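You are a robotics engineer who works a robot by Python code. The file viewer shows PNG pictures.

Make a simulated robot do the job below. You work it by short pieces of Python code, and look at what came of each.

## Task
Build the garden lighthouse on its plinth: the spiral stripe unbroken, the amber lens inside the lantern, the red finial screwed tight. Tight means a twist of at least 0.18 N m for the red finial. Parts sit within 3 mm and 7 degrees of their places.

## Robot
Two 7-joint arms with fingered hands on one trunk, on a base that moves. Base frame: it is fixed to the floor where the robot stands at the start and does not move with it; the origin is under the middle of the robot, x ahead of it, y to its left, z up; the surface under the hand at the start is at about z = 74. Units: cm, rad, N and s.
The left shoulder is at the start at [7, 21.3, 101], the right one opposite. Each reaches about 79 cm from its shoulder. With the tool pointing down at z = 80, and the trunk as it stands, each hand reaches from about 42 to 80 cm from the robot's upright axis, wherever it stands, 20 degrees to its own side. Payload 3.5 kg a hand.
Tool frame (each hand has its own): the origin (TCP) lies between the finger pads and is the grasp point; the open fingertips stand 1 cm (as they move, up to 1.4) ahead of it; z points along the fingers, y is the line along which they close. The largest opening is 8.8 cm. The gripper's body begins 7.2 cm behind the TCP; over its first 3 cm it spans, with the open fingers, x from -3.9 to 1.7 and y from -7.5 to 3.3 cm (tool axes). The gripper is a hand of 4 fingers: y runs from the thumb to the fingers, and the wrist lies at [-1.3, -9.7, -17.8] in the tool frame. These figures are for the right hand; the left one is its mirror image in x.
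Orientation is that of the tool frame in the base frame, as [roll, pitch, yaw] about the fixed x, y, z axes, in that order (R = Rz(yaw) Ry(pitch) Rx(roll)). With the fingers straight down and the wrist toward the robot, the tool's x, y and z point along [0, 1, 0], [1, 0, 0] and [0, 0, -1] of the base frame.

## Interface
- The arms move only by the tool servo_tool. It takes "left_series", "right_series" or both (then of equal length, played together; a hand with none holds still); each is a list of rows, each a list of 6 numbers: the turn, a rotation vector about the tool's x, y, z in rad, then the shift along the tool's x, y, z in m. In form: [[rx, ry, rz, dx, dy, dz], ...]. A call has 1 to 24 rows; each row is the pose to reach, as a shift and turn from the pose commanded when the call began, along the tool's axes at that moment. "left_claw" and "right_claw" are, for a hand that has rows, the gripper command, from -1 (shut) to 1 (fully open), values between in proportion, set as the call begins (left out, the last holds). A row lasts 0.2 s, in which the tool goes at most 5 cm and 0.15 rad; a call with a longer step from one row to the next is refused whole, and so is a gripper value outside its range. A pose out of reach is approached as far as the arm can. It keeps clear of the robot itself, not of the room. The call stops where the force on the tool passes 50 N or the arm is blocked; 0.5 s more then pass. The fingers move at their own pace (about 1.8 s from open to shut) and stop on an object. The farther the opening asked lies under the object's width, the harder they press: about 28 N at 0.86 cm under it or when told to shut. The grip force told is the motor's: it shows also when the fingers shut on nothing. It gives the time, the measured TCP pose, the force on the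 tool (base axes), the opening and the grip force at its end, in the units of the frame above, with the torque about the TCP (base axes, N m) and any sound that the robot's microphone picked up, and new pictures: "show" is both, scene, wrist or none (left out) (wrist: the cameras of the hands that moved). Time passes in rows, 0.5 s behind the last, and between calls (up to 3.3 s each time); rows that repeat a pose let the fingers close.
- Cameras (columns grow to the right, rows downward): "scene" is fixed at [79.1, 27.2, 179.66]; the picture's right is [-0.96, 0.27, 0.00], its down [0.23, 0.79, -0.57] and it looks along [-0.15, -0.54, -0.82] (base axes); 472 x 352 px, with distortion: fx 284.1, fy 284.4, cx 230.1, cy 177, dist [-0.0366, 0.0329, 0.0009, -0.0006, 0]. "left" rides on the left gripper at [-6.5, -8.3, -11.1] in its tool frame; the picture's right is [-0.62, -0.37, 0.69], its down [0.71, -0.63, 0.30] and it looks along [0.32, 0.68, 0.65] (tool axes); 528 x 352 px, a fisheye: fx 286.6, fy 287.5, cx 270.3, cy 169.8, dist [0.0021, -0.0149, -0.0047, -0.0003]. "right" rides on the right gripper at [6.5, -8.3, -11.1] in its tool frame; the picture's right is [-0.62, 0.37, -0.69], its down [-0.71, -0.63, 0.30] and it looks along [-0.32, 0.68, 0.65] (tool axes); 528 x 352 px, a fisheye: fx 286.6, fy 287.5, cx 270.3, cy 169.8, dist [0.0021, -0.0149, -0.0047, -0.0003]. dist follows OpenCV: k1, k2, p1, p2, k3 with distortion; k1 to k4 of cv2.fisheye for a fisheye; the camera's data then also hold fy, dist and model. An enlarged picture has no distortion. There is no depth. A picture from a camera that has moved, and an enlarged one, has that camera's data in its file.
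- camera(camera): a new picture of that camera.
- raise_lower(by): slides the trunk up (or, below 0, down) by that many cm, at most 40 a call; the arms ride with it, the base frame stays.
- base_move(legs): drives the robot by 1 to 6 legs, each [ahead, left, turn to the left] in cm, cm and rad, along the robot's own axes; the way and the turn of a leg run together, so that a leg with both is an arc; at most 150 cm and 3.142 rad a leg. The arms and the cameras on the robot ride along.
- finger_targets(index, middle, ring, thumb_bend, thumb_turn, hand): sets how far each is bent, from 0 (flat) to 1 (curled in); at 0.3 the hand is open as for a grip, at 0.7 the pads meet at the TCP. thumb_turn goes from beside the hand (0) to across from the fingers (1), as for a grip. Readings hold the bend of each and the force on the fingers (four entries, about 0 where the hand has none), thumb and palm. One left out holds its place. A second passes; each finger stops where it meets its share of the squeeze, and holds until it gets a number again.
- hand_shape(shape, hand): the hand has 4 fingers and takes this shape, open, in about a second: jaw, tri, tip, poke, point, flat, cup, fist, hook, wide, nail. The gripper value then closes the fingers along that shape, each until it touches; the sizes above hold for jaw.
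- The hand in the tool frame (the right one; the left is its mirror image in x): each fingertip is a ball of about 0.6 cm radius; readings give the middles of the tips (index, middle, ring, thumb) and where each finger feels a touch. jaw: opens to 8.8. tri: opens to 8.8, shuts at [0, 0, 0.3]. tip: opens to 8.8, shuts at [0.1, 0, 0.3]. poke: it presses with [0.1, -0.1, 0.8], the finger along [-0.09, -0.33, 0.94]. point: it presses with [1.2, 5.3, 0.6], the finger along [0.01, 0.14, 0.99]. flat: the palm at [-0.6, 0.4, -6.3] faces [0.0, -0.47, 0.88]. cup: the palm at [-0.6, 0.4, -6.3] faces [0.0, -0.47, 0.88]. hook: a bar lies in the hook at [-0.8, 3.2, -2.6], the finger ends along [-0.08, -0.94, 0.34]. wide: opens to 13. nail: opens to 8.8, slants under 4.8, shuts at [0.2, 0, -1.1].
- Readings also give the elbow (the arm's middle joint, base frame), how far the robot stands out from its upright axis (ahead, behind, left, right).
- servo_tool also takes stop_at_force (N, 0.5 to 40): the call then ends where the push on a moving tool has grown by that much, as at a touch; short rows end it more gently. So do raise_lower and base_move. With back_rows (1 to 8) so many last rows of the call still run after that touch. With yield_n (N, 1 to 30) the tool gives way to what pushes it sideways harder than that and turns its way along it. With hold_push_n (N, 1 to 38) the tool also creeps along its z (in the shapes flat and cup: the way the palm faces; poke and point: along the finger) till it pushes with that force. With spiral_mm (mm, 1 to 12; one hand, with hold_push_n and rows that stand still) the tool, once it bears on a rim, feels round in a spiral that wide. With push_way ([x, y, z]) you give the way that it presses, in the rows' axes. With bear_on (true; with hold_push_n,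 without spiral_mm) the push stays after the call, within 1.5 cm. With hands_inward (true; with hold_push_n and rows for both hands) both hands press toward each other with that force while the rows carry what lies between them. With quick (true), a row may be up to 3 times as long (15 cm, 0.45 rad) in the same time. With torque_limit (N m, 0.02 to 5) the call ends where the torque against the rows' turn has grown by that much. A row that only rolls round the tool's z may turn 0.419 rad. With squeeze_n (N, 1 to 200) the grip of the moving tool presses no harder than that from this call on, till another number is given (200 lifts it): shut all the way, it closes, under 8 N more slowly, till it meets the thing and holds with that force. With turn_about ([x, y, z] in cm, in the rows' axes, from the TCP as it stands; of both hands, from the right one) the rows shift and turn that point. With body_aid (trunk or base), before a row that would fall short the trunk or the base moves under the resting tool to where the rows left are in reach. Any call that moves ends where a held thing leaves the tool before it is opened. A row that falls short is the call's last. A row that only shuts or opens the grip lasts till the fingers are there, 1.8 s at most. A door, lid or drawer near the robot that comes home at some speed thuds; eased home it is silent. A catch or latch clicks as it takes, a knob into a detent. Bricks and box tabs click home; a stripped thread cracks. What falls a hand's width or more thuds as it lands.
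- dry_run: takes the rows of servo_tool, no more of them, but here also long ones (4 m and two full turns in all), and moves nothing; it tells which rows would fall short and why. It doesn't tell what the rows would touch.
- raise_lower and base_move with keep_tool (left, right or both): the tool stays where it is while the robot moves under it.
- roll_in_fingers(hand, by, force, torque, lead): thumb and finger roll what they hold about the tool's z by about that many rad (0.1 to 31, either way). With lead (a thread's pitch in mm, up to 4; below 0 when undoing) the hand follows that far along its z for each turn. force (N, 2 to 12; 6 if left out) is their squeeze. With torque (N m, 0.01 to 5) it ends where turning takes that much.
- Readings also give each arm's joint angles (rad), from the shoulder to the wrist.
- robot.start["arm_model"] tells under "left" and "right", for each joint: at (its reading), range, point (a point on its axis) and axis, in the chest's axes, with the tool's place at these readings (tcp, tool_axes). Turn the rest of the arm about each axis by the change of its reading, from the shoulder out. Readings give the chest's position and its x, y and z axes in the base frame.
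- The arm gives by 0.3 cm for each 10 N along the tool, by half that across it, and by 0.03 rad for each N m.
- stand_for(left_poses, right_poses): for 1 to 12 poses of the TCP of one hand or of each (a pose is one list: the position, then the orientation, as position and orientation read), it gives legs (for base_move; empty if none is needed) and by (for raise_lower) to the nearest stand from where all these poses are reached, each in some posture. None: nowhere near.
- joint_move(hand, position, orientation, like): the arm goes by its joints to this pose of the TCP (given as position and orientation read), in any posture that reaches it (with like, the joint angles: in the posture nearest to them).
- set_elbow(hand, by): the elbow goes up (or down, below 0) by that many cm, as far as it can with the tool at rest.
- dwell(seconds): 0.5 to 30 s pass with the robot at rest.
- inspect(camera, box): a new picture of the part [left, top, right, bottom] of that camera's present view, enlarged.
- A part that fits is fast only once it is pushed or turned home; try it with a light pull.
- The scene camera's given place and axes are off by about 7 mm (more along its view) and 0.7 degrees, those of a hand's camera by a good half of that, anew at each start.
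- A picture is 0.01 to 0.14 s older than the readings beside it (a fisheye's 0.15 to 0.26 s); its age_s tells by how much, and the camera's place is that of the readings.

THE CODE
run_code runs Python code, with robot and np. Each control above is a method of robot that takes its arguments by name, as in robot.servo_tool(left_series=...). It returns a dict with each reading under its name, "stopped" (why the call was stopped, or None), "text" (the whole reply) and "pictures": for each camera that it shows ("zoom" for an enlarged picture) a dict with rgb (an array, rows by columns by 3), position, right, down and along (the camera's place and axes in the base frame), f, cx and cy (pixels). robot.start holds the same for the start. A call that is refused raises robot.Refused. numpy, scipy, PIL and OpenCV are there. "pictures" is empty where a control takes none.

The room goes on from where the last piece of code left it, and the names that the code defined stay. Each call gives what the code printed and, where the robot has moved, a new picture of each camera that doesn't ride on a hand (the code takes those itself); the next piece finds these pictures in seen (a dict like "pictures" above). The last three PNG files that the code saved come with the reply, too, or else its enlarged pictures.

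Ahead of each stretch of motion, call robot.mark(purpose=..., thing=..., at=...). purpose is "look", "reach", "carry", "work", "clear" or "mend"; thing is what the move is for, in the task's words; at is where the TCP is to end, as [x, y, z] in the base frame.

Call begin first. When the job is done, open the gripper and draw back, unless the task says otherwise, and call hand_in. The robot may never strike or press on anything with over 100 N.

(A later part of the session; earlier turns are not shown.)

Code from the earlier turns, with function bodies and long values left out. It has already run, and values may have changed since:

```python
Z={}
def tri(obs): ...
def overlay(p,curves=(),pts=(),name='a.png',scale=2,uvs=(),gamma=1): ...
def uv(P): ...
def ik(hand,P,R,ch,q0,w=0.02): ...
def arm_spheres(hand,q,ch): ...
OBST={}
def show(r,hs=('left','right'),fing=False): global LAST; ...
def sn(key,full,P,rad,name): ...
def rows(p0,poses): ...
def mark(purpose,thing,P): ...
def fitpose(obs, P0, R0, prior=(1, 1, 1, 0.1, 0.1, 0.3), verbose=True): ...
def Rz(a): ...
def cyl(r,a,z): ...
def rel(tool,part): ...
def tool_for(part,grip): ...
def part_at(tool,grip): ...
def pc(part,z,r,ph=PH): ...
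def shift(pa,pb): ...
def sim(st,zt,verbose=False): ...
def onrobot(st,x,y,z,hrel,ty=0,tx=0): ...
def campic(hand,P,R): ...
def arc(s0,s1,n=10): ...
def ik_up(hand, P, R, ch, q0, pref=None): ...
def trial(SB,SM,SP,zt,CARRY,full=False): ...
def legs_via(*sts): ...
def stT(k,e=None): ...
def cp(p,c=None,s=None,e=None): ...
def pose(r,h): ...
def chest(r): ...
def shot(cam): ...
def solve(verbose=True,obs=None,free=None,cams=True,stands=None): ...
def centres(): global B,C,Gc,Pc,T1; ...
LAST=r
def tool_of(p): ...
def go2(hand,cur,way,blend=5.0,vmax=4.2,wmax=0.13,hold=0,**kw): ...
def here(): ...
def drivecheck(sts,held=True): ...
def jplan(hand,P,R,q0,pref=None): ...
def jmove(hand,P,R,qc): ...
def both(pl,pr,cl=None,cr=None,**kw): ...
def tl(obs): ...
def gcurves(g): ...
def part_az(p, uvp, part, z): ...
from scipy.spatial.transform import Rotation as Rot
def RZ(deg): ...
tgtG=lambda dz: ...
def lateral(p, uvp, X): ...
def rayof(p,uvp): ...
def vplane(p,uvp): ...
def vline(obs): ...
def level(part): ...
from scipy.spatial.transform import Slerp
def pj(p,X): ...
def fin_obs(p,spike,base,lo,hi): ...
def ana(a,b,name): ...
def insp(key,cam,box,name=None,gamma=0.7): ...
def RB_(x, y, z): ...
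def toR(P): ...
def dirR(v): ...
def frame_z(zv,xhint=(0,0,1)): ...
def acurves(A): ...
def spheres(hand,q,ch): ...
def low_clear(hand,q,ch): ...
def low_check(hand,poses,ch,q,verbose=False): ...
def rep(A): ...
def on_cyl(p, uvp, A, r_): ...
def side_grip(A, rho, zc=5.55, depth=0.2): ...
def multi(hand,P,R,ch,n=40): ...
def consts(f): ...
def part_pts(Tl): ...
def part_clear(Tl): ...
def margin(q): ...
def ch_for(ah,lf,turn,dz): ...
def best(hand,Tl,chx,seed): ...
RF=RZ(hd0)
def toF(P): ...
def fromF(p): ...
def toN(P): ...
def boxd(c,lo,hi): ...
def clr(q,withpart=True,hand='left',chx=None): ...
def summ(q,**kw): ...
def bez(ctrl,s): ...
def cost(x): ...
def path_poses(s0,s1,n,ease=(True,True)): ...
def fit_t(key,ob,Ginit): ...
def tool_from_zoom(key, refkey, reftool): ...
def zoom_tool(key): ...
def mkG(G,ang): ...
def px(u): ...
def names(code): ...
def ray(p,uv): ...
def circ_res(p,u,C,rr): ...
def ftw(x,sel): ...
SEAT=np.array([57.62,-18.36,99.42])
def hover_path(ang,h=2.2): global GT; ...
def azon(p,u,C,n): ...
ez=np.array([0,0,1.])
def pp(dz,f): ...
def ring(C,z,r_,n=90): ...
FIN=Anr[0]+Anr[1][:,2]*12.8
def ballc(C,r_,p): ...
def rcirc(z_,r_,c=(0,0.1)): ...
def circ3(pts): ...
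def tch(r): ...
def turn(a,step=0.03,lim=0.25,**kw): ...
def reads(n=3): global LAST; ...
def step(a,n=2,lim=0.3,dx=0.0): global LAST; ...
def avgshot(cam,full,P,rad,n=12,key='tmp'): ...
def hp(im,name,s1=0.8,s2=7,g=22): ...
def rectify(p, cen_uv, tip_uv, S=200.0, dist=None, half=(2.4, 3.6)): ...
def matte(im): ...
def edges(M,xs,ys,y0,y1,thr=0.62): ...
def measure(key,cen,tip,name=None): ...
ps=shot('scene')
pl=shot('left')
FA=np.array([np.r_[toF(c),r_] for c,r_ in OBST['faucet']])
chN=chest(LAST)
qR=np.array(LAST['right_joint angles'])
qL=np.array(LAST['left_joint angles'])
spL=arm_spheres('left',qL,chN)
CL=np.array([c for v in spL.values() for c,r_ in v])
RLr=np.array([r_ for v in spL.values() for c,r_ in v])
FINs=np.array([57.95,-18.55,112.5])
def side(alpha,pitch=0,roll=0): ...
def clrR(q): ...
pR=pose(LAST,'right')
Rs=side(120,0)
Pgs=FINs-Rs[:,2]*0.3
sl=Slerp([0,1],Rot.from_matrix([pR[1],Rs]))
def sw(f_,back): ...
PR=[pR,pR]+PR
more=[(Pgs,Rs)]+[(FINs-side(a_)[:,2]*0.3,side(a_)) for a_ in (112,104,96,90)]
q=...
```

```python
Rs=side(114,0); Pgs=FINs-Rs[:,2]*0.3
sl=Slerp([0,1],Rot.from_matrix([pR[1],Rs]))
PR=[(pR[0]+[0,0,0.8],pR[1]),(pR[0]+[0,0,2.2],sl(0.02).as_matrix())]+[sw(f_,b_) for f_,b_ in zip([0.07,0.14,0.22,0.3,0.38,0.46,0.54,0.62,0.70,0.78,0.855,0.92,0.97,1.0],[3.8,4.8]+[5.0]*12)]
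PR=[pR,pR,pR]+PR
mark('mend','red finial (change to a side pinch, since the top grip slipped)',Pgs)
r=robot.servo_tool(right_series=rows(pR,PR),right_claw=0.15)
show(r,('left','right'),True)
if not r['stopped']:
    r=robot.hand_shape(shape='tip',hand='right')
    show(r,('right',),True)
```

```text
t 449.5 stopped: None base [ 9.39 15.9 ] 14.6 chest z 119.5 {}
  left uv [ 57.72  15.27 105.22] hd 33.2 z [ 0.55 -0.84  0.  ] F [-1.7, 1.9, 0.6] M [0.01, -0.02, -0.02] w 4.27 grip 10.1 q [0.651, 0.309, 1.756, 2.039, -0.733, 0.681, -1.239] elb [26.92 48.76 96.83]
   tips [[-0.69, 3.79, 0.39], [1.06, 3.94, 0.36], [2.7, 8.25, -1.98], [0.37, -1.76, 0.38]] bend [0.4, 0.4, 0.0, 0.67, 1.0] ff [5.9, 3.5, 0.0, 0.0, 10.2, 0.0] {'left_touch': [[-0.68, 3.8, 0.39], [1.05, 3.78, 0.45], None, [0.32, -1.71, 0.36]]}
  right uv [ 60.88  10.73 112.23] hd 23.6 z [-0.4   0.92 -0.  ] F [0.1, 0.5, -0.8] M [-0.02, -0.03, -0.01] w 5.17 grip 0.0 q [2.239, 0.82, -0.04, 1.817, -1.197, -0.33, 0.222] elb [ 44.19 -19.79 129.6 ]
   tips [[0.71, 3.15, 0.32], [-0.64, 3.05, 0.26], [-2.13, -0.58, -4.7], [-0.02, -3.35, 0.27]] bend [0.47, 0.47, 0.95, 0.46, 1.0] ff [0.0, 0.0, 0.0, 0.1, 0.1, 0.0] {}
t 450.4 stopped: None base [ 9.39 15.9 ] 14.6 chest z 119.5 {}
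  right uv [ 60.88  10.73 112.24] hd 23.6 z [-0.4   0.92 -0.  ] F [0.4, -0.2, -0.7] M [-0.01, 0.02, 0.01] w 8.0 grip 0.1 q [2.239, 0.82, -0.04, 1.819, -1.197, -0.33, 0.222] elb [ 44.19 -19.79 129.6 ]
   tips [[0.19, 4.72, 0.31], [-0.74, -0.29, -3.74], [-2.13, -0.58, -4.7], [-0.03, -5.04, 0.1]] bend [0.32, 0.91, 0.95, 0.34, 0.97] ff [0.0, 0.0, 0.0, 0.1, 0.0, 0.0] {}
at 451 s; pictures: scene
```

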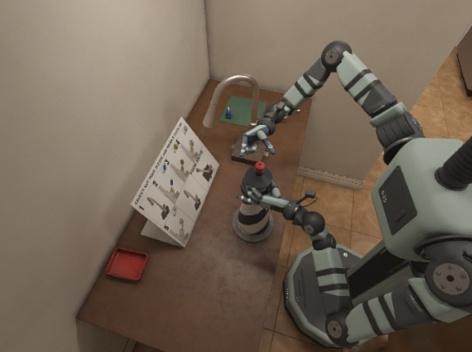

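```python
pl=shot('left'); pr=shot('right'); tool=tool_of(pl); toolR=tool_of(pr)
tipsR=np.array(LAST['right_fingertips'])
sn('y2',pl,FIN+[0,0,0.5],5.0,'z1.png')
sn('y3',pl,FINs-Rs[:,2]*3,8.0,'z3.png')
overlay(Z['y3'],[ballc(toolR[0]+toolR[1]@t_,0.6,Z['y3']) for t_ in tipsR[[0,3]]],name='z3.png',scale=2,gamma=0.7)
sn('y2r',pr,FINs-Rs[:,2]*2+[0,0,-1],8.0,'z2.png')
overlay(Z['y2r'],[ballc(toolR[0]+toolR[1]@t_,0.6,Z['y2r']) for t_ in tipsR[[0,3]]],name='z2.png',scale=2,gamma=0.7)
```

```text
at 451 s; pictures: z1.png, z3.png, z2.png
```

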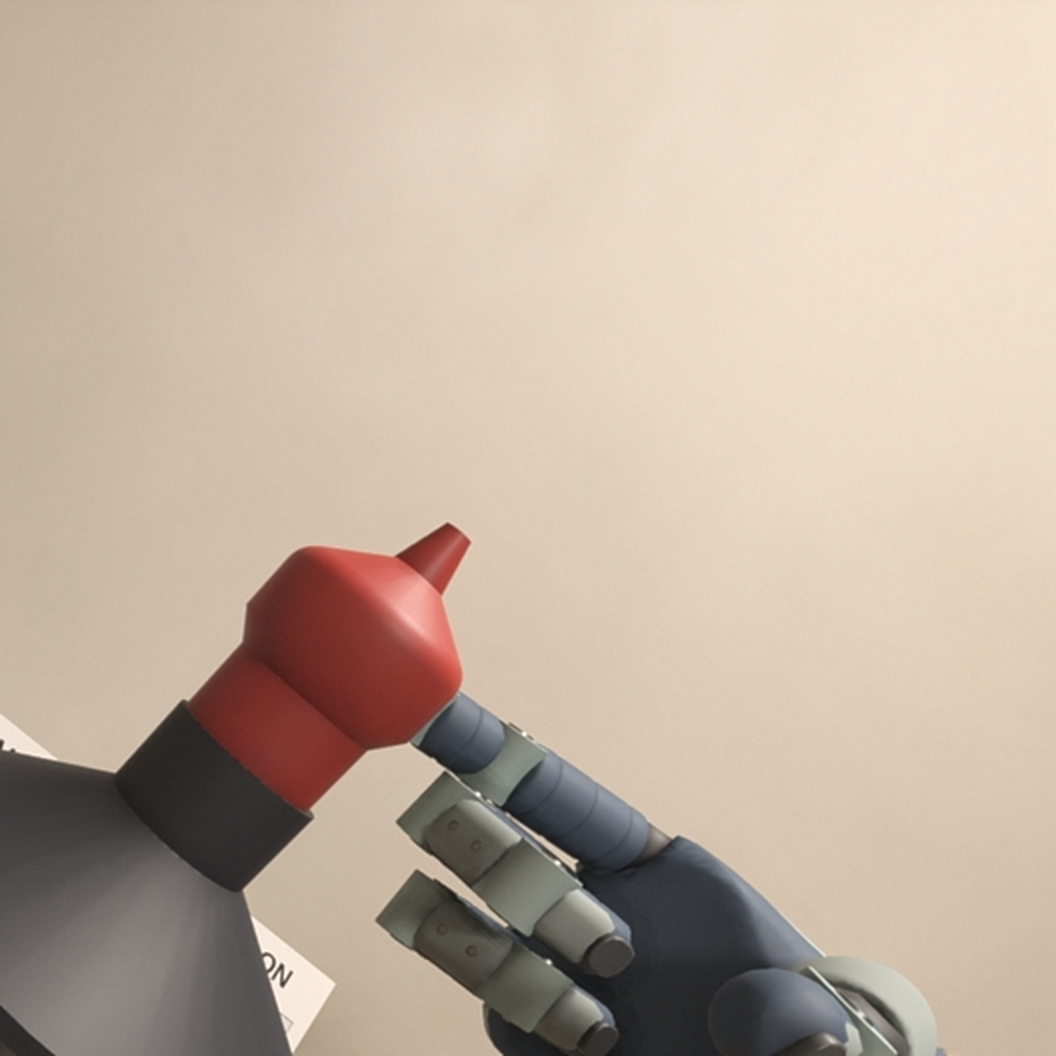

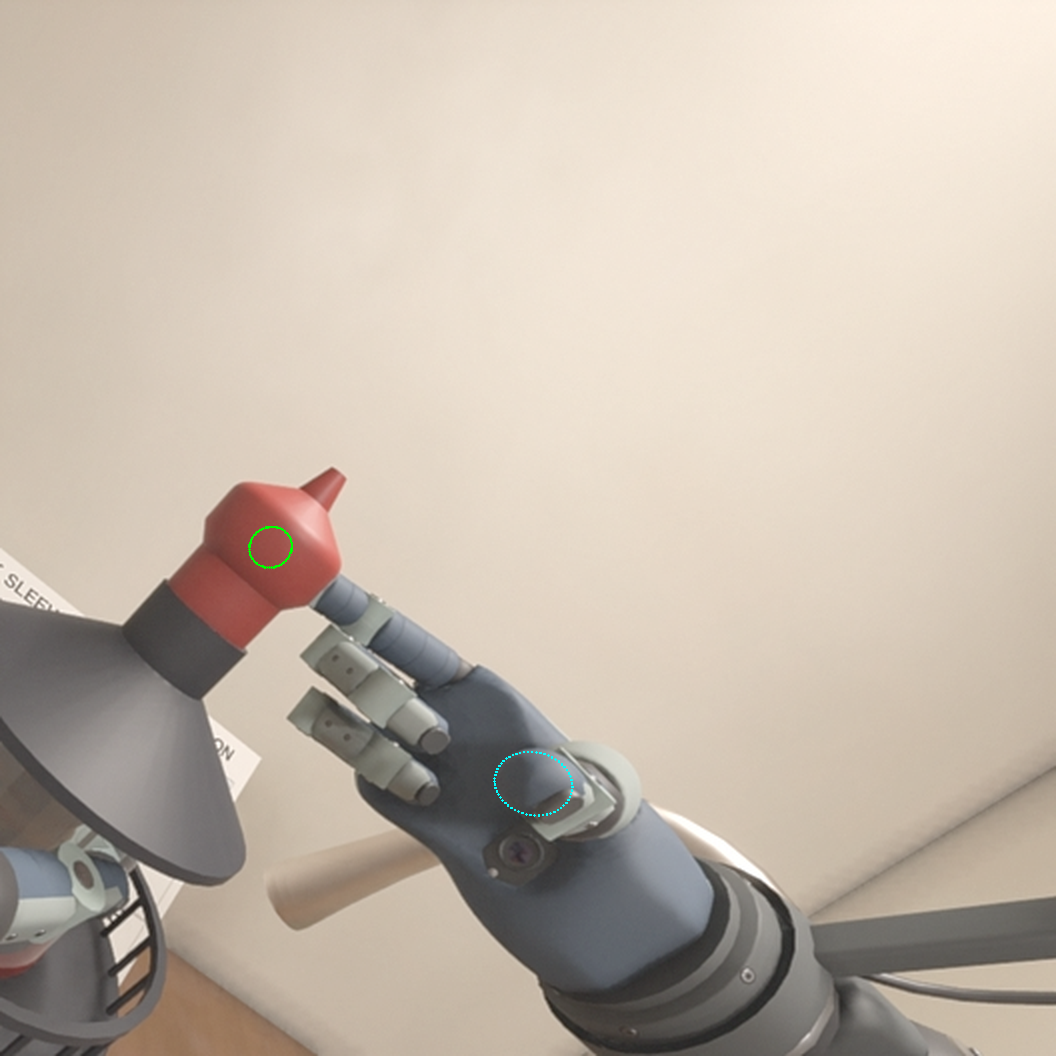

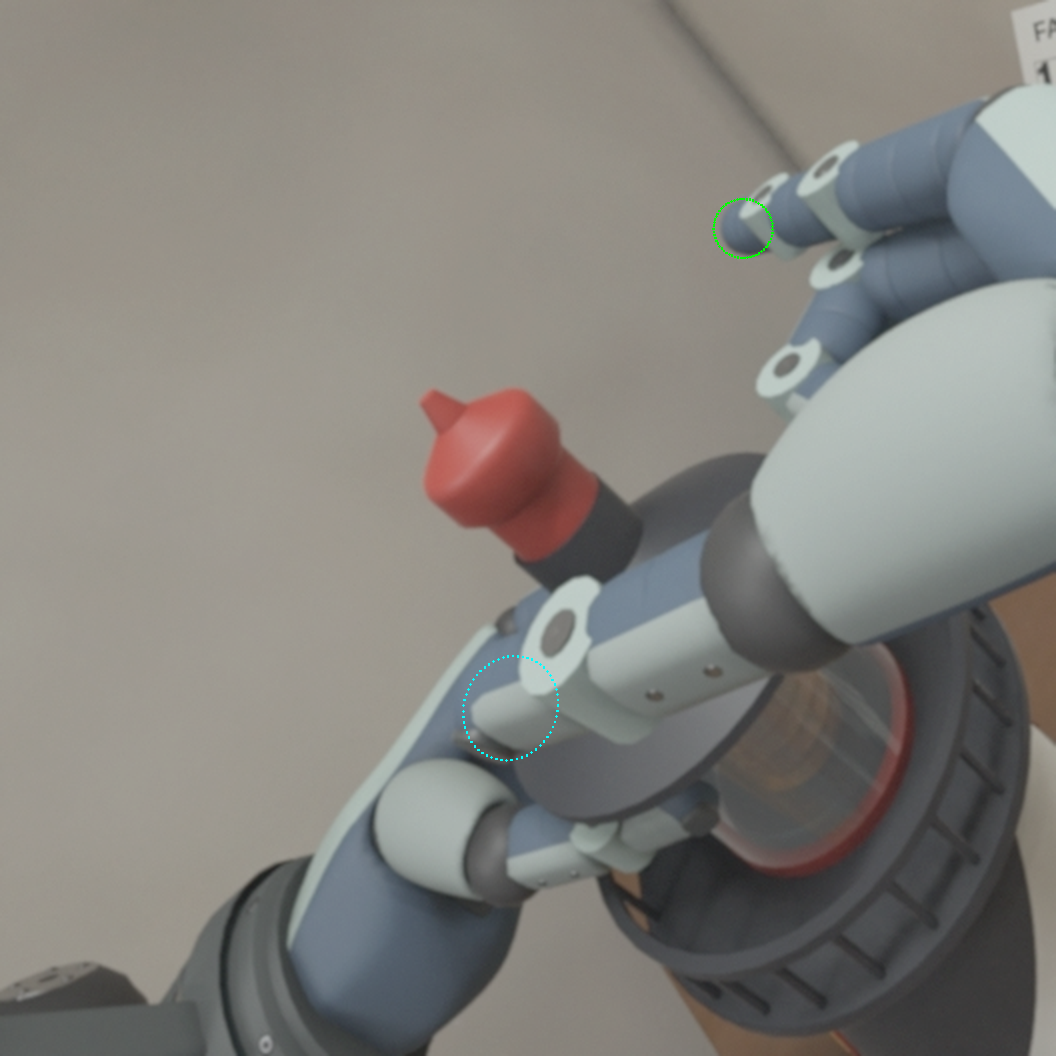

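```python
_=measure('y2',(274,730),(459,532))
X,res_=tri([(cp(Z['y2']),(457,535),2),(cp(Z['y2r']),(428,398),2)])
spk=toolR[1].T@(X-toolR[0]); print(X,res_,spk.round(2))
X2,res_=tri([(cp(Z['y2']),(354,645),2),(cp(Z['y2r']),(492,458),2)])
bul=toolR[1].T@(X2-toolR[0]); print(X2,res_,bul.round(2))
sn('y1',pl,SEAT+[0,0,-4],13,'z1.png')
sn('y1r',pr,SEAT+[0,0,-3],13,'z2.png')
ps=shot('scene'); sn('y1s',ps,np.array([57.6,-18.4,96]),22,'z3.png')
```

```text
y2 dist 15.32 rb 1.091 cone-ledge 1.2474 shoulder-ledge 2.5663 spike-ledge 3.275 shoulder-cone 1.3188
[ 57.67 -18.66 114.26] [0.03, 0.03] [ 1.99 -0.28  4.84]
[ 57.64 -18.65 112.48] [0.03, 0.03] [ 0.21 -0.32  4.86]
at 451 s; pictures: z1.png, z2.png, z3.png
```

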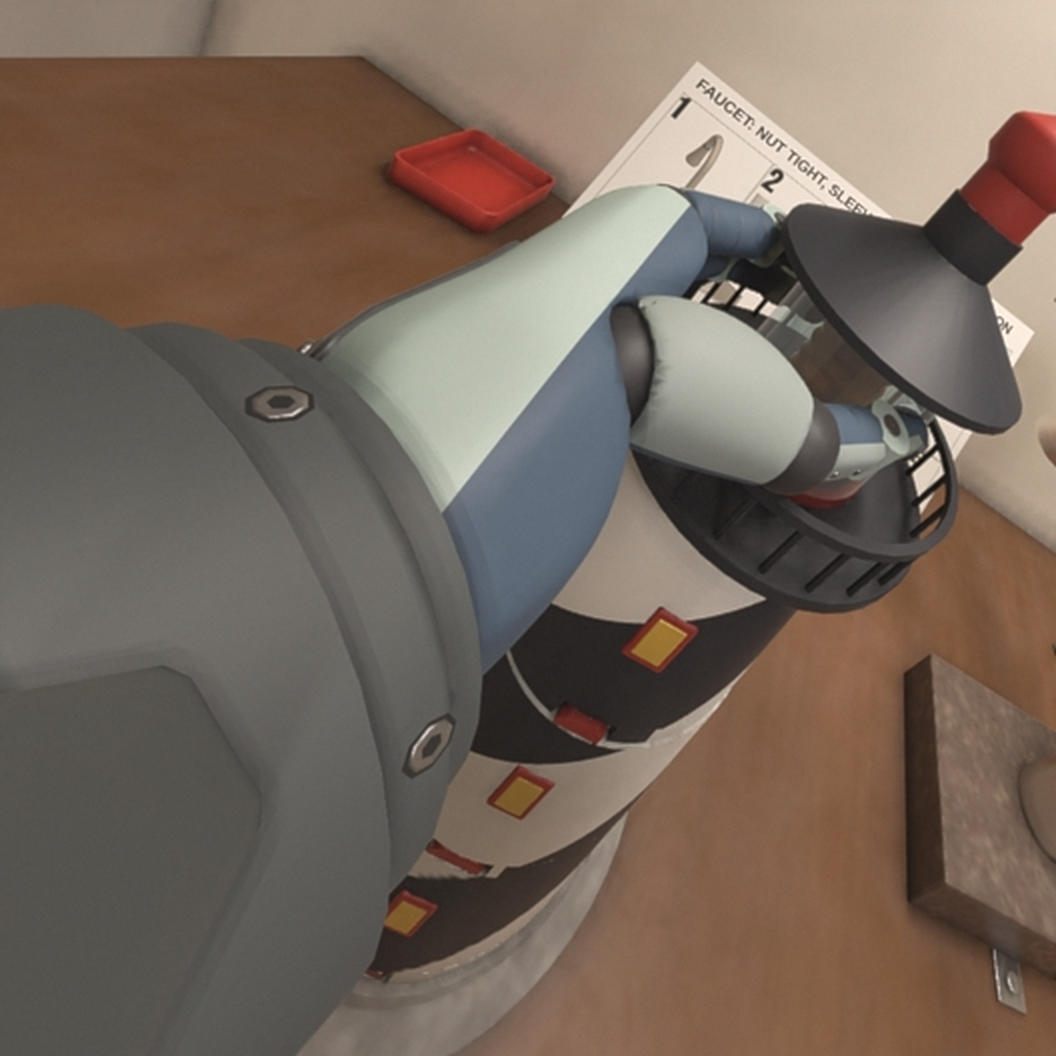

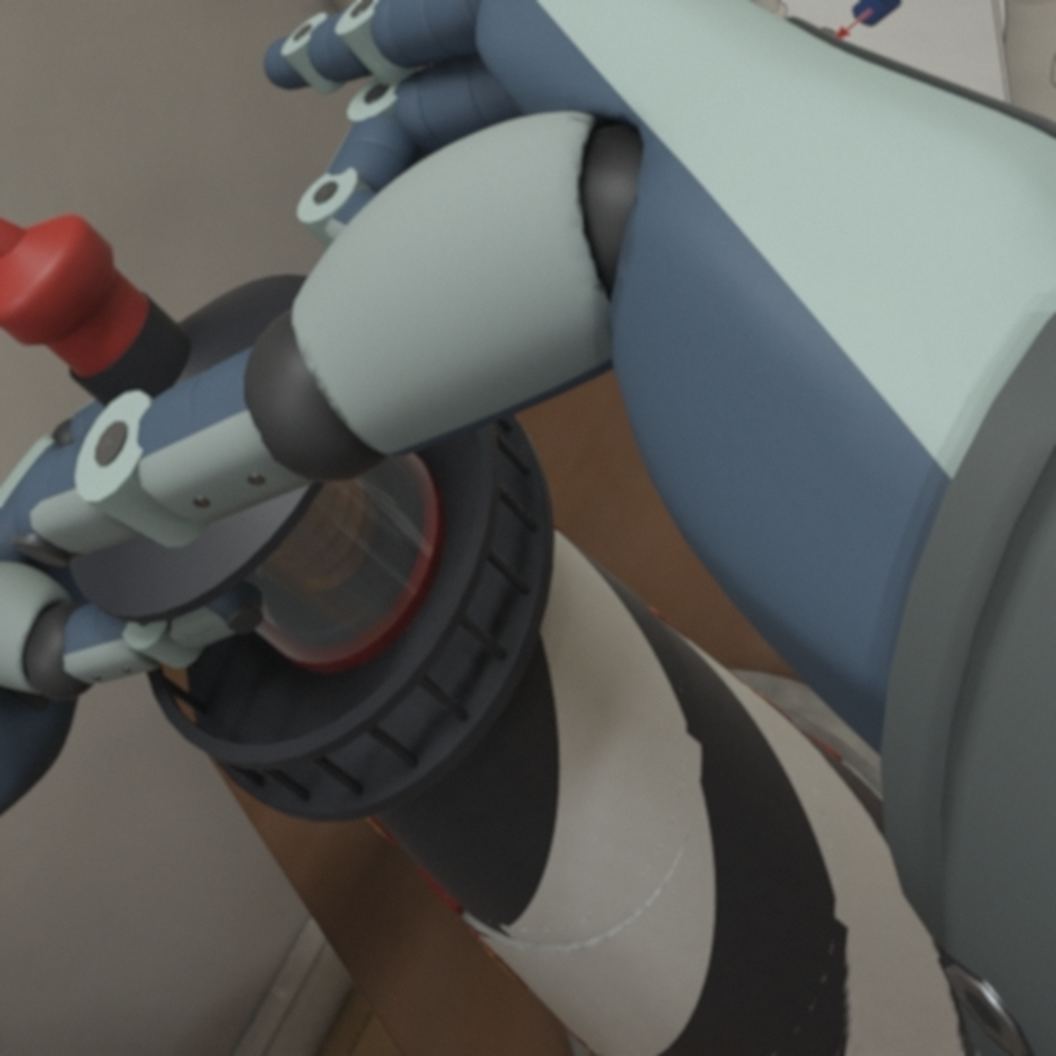

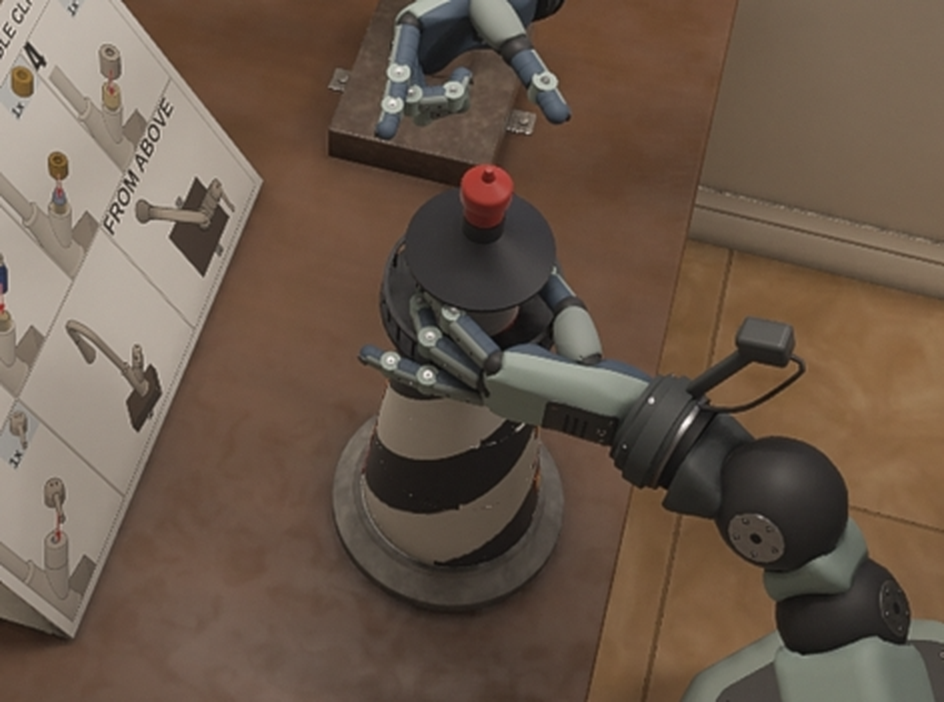

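```python
mark('reach','red finial',toolR[0]+toolR[1]@np.array([0.15,-0.3,4.55]))
rws=[[0,0,0,0.0015*min(1,2*f_),-0.003*min(1,2*f_),0.0455*f_] for f_ in (0.1,0.3,0.55,0.78,0.93,1,1,1)]
r=robot.servo_tool(right_series=rws,right_claw=-0.05)
show(r,('left','right'),True)
```

```text
t 452.6 stopped: None base [ 9.39 15.9 ] 14.6 chest z 119.5 {}
  left uv [ 57.73  15.25 105.21] hd 33.2 z [ 0.55 -0.84  0.  ] F [-0.6, 1.4, 0.4] M [-0.02, 0.0, 0.01] w 4.25 grip 8.7 q [0.651, 0.309, 1.756, 2.037, -0.733, 0.682, -1.239] elb [26.68 48.38 96.73]
   tips [[-0.69, 3.79, 0.39], [1.06, 3.94, 0.36], [2.7, 8.25, -1.98], [0.37, -1.76, 0.38]] bend [0.39, 0.39, 0.0, 0.67, 1.0] ff [5.5, 3.1, 0.0, 0.1, 9.5, 0.1] {'left_touch': [[-0.72, 3.88, 0.43], [0.99, 3.89, 0.42], None, [0.35, -1.69, 0.38]]}
  right uv [ 58.77  14.9  112.42] hd 23.6 z [-0.4   0.92 -0.  ] F [0.6, 0.2, 0.5] M [-0.02, 0.0, -0.01] w 4.14 grip 0.0 q [2.244, 0.749, -0.01, 1.951, -1.162, -0.208, 0.129] elb [ 44.74 -18.07 130.63]
   tips [[-0.01, 2.7, 0.3], [-0.68, -0.28, -3.98], [-2.13, -0.58, -4.7], [0.05, -2.7, 0.19]] bend [0.51, 0.93, 0.95, 0.51, 1.0] ff [0.1, 0.0, 0.0, 0.1, 0.0, 0.1] {}
at 453 s; pictures: scene
```

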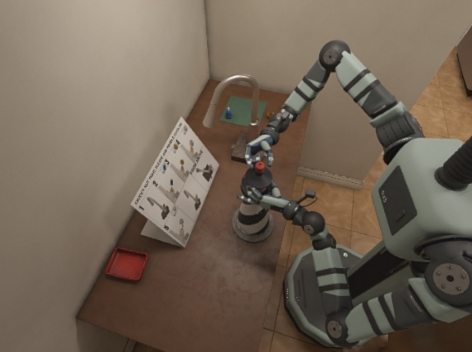

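```python
pl=shot('left'); pr=shot('right'); tool=tool_of(pl); toolR=tool_of(pr)
tipsR=np.array(LAST['right_fingertips'])
sn('a2',pl,FINs+[0,0,-0.3],4.5,'z1.png')
overlay(Z['a2'],[ballc(toolR[0]+toolR[1]@t_,0.6,Z['a2']) for t_ in tipsR[[0,3]]],name='z1.png',scale=2,gamma=0.7)
def xcirc(x_,r_,c=(0,0.3)):
    a=np.linspace(0,2*np.pi,70); return toolR[0]+(toolR[1]@np.array([0*a+x_,c[0]+r_*np.cos(a),c[1]+r_*np.sin(a)])).T
sn('a2r',pr,FINs,4.0,'z2.png')
overlay(Z['a2r'],[xcirc(1.8,0.2),xcirc(0.45,1.38),xcirc(-0.42,1.38),xcirc(-1.9,1.19)]+[ballc(toolR[0]+toolR[1]@t_,0.6,Z['a2r']) for t_ in tipsR[[0,3]]],name='z2.png',scale=2,gamma=0.7)
ps=shot('scene'); sn('a2s',ps,FINs,7,'z3.png')
```

```text
at 453 s; pictures: z1.png, z2.png, z3.png
```

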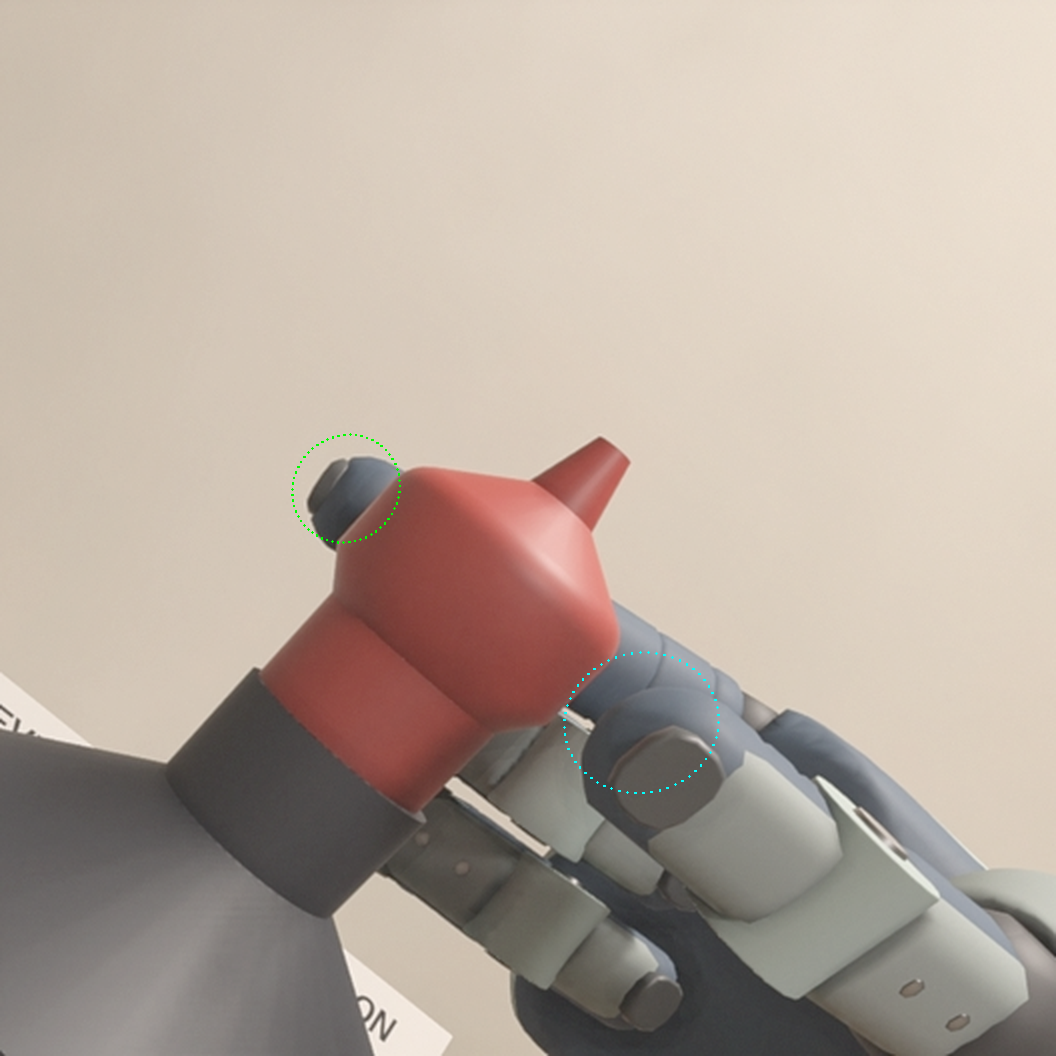

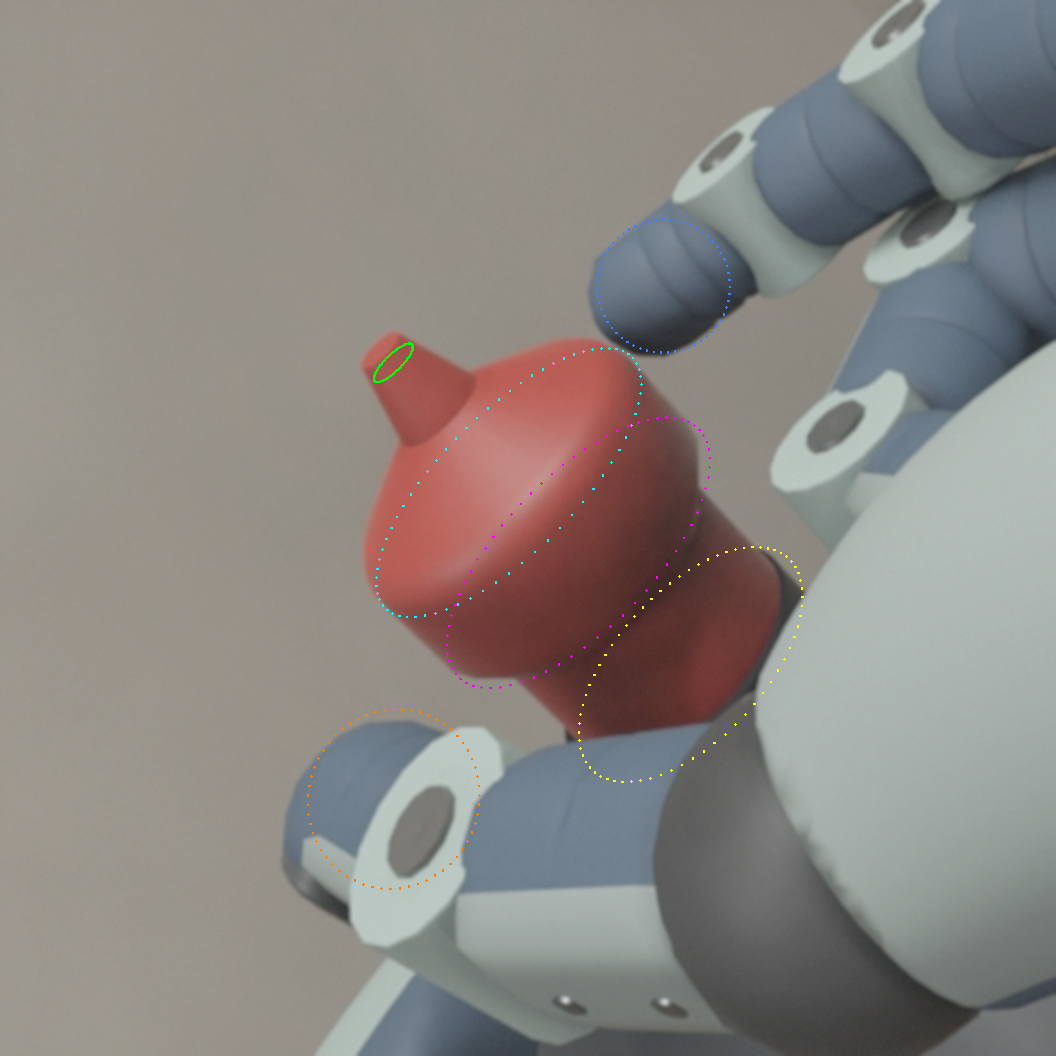

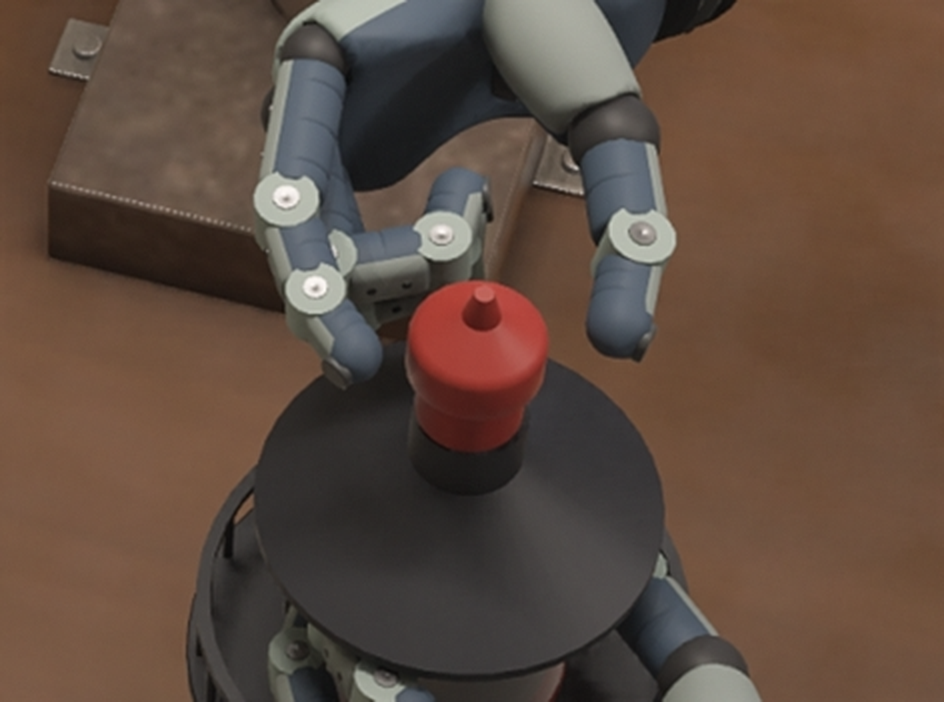

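```python
r=robot.servo_tool(right_series=[[0,0,0,0.0005,0.001,0.002]]*8,right_claw=-1,squeeze_n=15)
show(r,('left','right'),True); print(r.get('right_mean force'),r.get('left_mean force'))
```

```text
t 454.7 stopped: None base [ 9.39 15.9 ] 14.6 chest z 119.5 {}
  left uv [ 57.73  15.24 105.21] hd 33.1 z [ 0.55 -0.84  0.  ] F [-1.3, 0.6, -1.2] M [0.01, 0.0, 0.01] w 4.25 grip 9.6 q [0.651, 0.309, 1.756, 2.037, -0.735, 0.682, -1.239] elb [26.68 48.38 96.73]
   tips [[-0.69, 3.79, 0.39], [1.05, 3.88, 0.36], [2.7, 8.25, -1.98], [0.26, -1.75, 0.31]] bend [0.39, 0.39, 0.0, 0.68, 1.0] ff [5.3, 2.9, 0.1, 0.0, 9.5, 0.1] {'left_touch': [[-0.71, 3.79, 0.27], [1.09, 3.89, 0.41], None, [0.29, -1.72, 0.27]]}
  right uv [ 58.73  15.24 112.42] hd 23.6 z [-0.4   0.92 -0.  ] F [0.8, -0.2, 0.3] M [-0.03, -0.01, 0.02] w 1.92 grip 15.5 q [2.244, 0.745, -0.005, 1.953, -1.161, -0.202, 0.129] elb [ 45.11 -17.74 130.71]
   tips [[0.03, 1.53, 0.28], [-0.72, -0.37, -4.63], [-2.14, -0.58, -5.23], [-0.02, -1.31, 0.26]] bend [0.62, 0.99, 1.0, 0.63, 1.0] ff [12.7, 0.1, 0.0, 0.0, 11.6, 0.0] {'right_touch': [[-0.02, 1.51, 0.22], None, None, [0.06, -1.16, 0.27]]}
[0.82, -0.21, 0.22] [-1.33, 0.84, 0.34]
at 455 s; pictures: scene
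```

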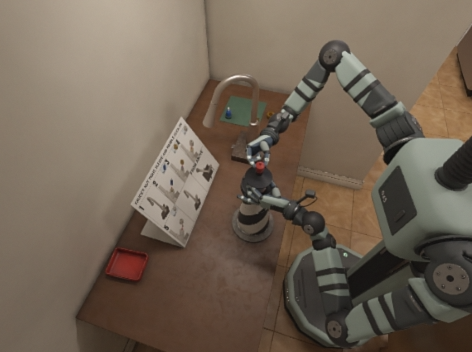

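```python
mark('work','red finial (screw tight)',pose(LAST,'right')[0])
def sstep(a,n=2,lim=0.24,c=(0,0.17,0.25)):
    global LAST
    rws=[[-a*(i+1)/n,0,0,0,0,0] for i in range(n)]
    r=robot.servo_tool(right_series=rws,torque_limit=lim,turn_about=list(c)); LAST=r
    ex=[l for l in r['text'].splitlines() if not l.startswith(('left_','right_','chest','robot','trunk','stands','clock','right joints'))]
    print('t',r['clock'],r['stopped'],ex,'MzR',r['right_moment'][2],'MzL',r['left_moment'][2],'F',r['right_contact_force'],'ff',[r['right_finger forces'][i] for i in (0,4)],'w',r['right_gripper_width'],r.get('right_touch'))
    return r
for i in range(2):
    r=sstep(0.06)
    if r['stopped'] or r['right_moment'][2]>0.19 or r['right_gripper_width']<1.4: break
```

```text
t 455.6 None [] MzR -0.01 MzL 0.05 F [-1.2, -2.7, 0.4] ff [0.0, 0.1] w 1.53 None
t 456.4 stopped in row 1 (right hand): the held thing left the tool; the commanded pose is now the measured one ['stopped in row 1 (right hand): the held thing left the tool; the commanded pose is now the measured one'] MzR 0.07 MzL 0.04 F [-0.3, -1.3, -0.2] ff [1.2, 1.1] w 0.02 [[0.14, 0.74, 0.78], None, None, [0.09, -0.48, 0.84]]
at 456 s; pictures: scene
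```

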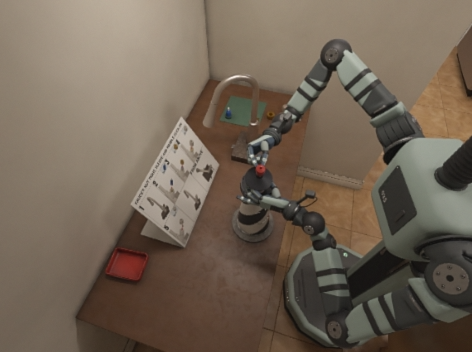

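```python
show(LAST,('left','right'),True)
pl=shot('left'); pr=shot('right'); tool=tool_of(pl); toolR=tool_of(pr)
sn('b1',pl,SEAT+[0,0,2],14,'z1.png')
sn('b2r',pr,SEAT+[0,0,5],12,'z2.png')
ps=shot('scene'); sn('b1s',ps,np.array([57.6,-18.4,98]),20,'z3.png')
```

```text
t 456.4 stopped: stopped in row 1 (right hand): the held thing left the tool; the commanded pose is now the measured one base [ 9.39 15.9 ] 14.6 chest z 119.39 {}
  left uv [ 57.78  15.52 105.21] hd 33.5 z [ 0.55 -0.83  0.  ] F [-0.3, 2.3, 0.5] M [-0.06, 0.03, 0.04] w 4.26 grip 10.1 q [0.651, 0.314, 1.758, 2.046, -0.74, 0.686, -1.241] elb [26.9  48.96 96.71]
   tips [[-0.76, 4.02, 0.37], [1.09, 4.01, 0.44], [2.7, 8.25, -1.98], [0.22, -1.69, 0.35]] bend [0.39, 0.39, 0.0, 0.68, 1.0] ff [6.2, 3.7, 0.0, 0.0, 10.1, 0.1] {'left_touch': [[-0.66, 3.89, 0.18], [1.09, 3.87, 0.38], None, [0.18, -1.67, 0.29]]}
  right uv [ 58.82  14.82 112.26] hd 19.9 z [-0.34  0.94 -0.  ] F [-0.3, -1.3, -0.2] M [0.0, -0.03, 0.07] w 0.02 grip 0.1 q [2.267, 0.757, -0.028, 2.011, -1.148, -0.134, 0.089] elb [ 44.5  -17.97 131.09]
   tips [[-0.02, 0.95, 0.45], [-0.82, -0.36, -4.0], [-2.07, -0.64, -4.65], [-0.07, -0.69, 0.23]] bend [0.64, 0.93, 0.95, 0.7, 1.0] ff [1.2, 0.0, 0.0, 0.0, 1.1, 0.1] {'right_touch': [[0.14, 0.74, 0.78], None, None, [0.09, -0.48, 0.84]]}
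at 457 s; pictures: z1.png, z2.png, z3.png
```

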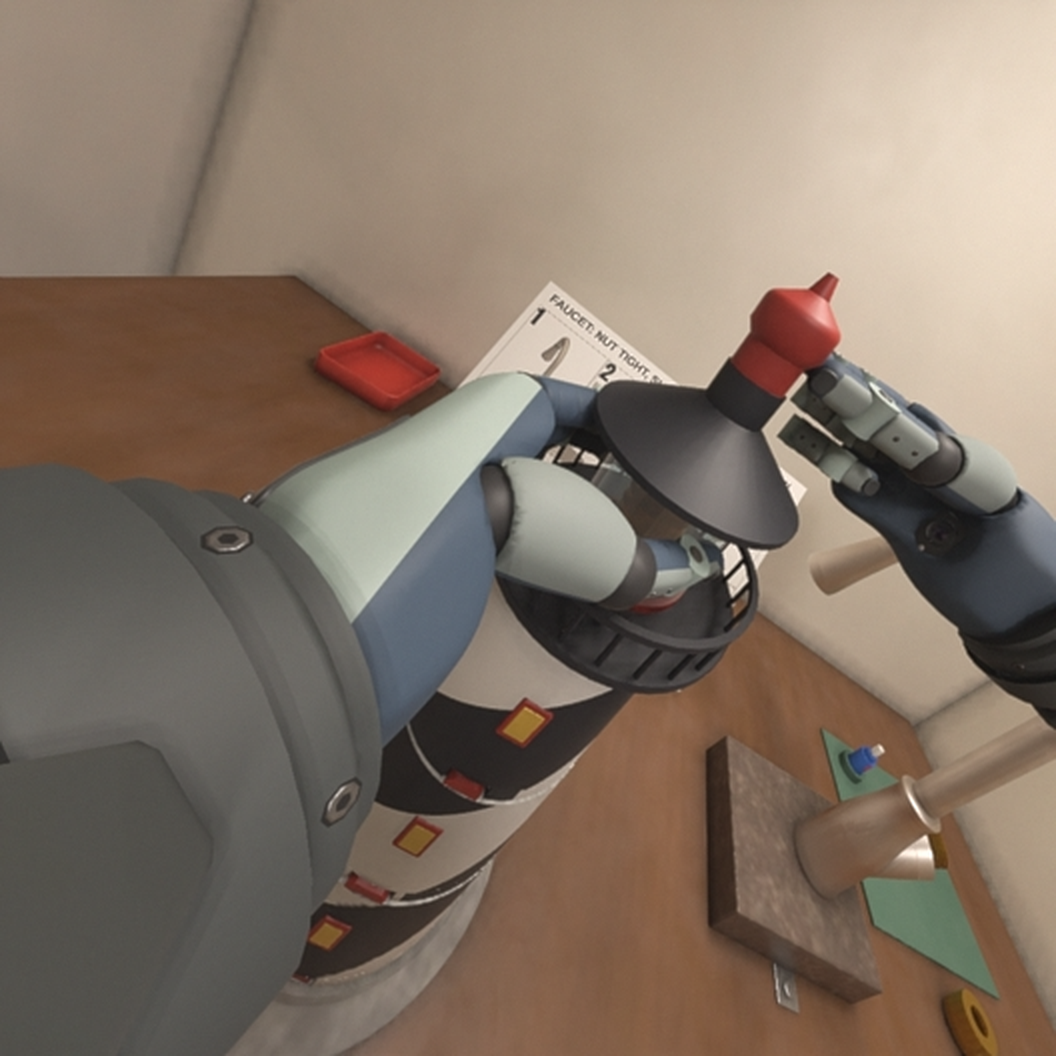

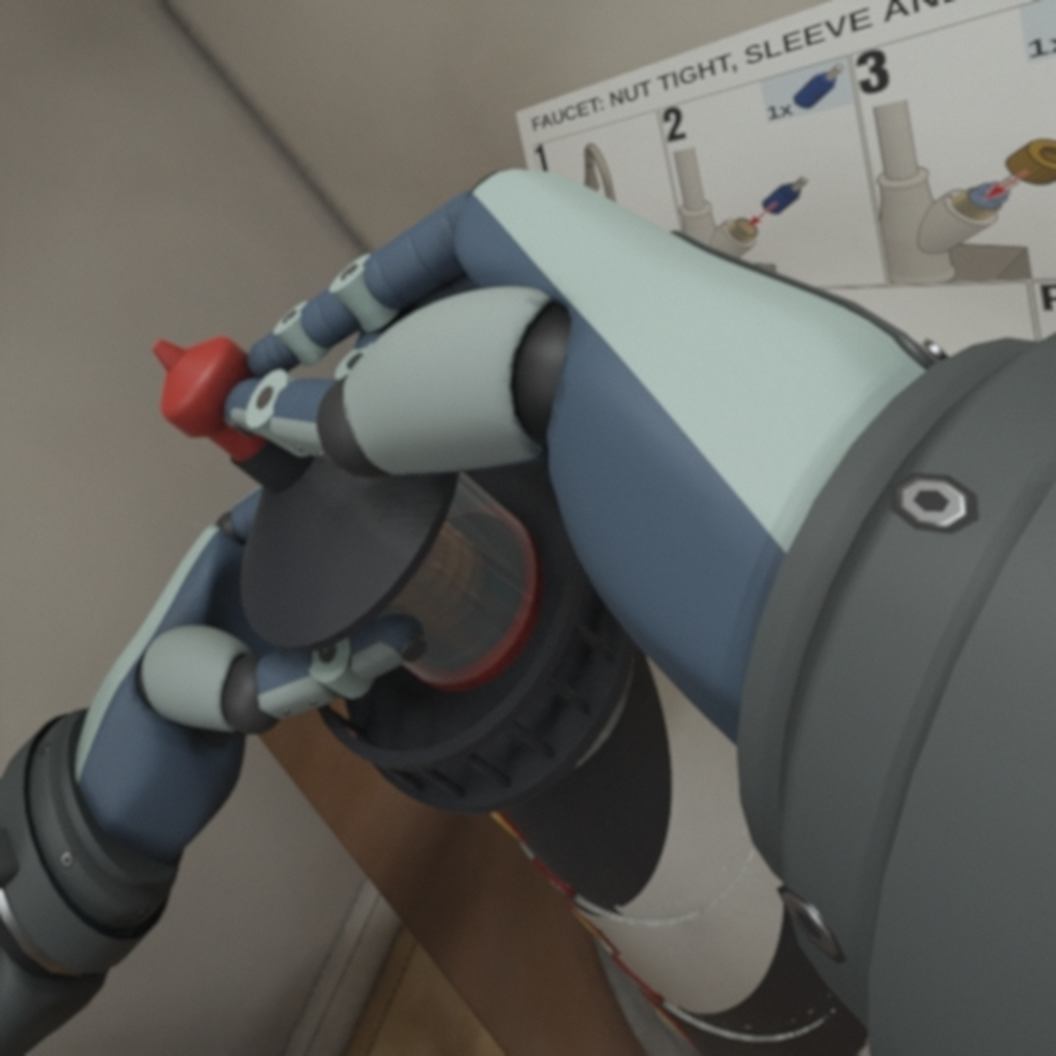

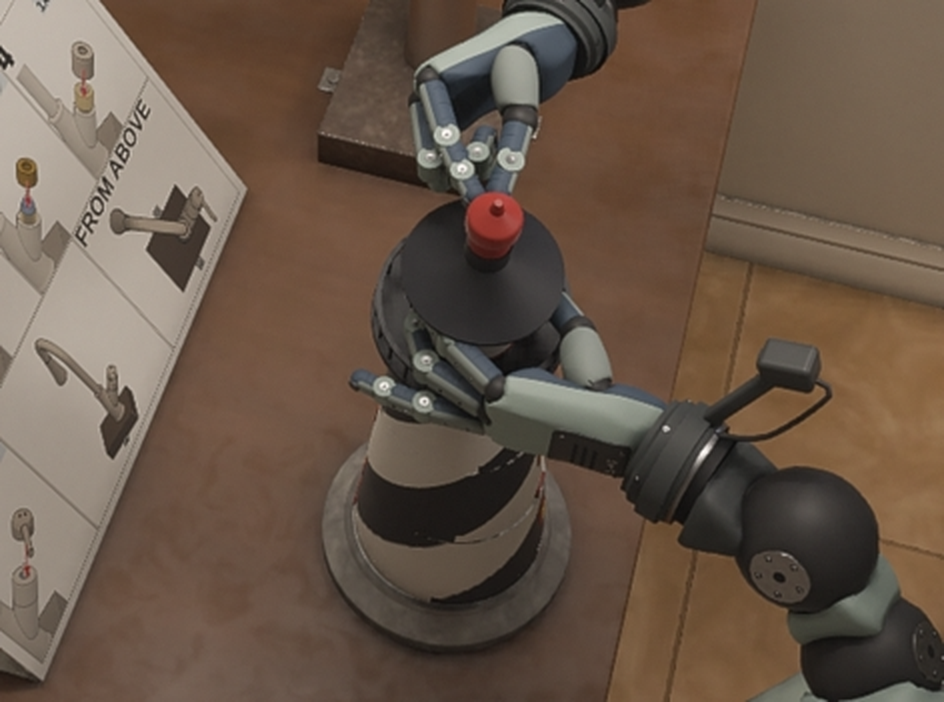

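```python
mark('mend','red finial (open the fingers so the top comes upright)',pose(LAST,'right')[0])
r=robot.servo_tool(right_series=[[0]*6]*4,right_claw=0.1)
show(r,('left','right'),True); print(r.get('left_mean force'))
print([ (toolR[1].T@(x-toolR[0])).round(2) for x in []])
```

```text
t 458.6 stopped: None base [ 9.39 15.9 ] 14.6 chest z 119.4 {}
  left uv [ 57.78  15.4  105.2 ] hd 33.3 z [ 0.55 -0.84  0.  ] F [-0.9, -0.4, -0.4] M [0.01, 0.06, -0.04] w 4.46 grip 10.2 q [0.651, 0.314, 1.758, 2.042, -0.737, 0.684, -1.237] elb [26.9  48.96 96.71]
   tips [[-0.76, 4.02, 0.37], [1.09, 4.01, 0.44], [2.7, 8.25, -1.98], [0.31, -1.87, 0.35]] bend [0.39, 0.39, 0.0, 0.67, 1.0] ff [6.5, 3.5, 0.0, 0.0, 10.4, 0.0] {'left_touch': [[-0.72, 3.78, 0.07], [1.16, 3.79, 0.43], None, [0.3, -1.78, 0.31]]}
  right uv [ 58.85  14.96 112.49] hd 20.0 z [-0.34  0.94  0.  ] F [-0.4, 0.0, -0.1] M [0.04, -0.03, 0.01] w 4.95 grip 0.0 q [2.267, 0.756, -0.028, 2.012, -1.148, -0.133, 0.087] elb [ 44.61 -18.31 130.82]
   tips [[0.06, 3.05, 0.3], [-0.72, -0.33, -4.04], [-2.07, -0.64, -4.65], [0.02, -3.02, 0.26]] bend [0.48, 0.93, 0.95, 0.46, 1.0] ff [0.0, 0.1, 0.0, 0.0, 0.0, 0.0] {}
[-0.44, 0.4, 0.31]
[]
at 459 s; pictures: scene
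```

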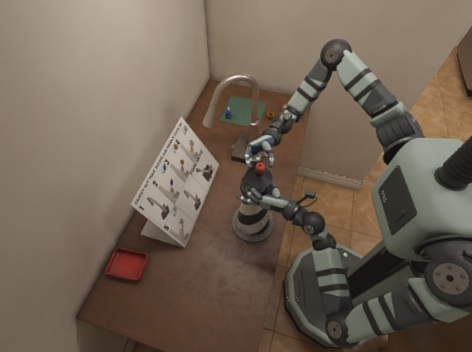

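```python
pl=shot('left'); pr=shot('right'); tool=tool_of(pl); toolR=tool_of(pr)
sn('c1',pl,SEAT+[0,0,2],14,'z1.png')
sn('c2r',pr,SEAT+[0,0,5],12,'z2.png')
ps=shot('scene'); sn('c1s',ps,FINs+[0,0,-3],10,'z3.png')
```

```text
at 459 s; pictures: z1.png, z2.png, z3.png
```

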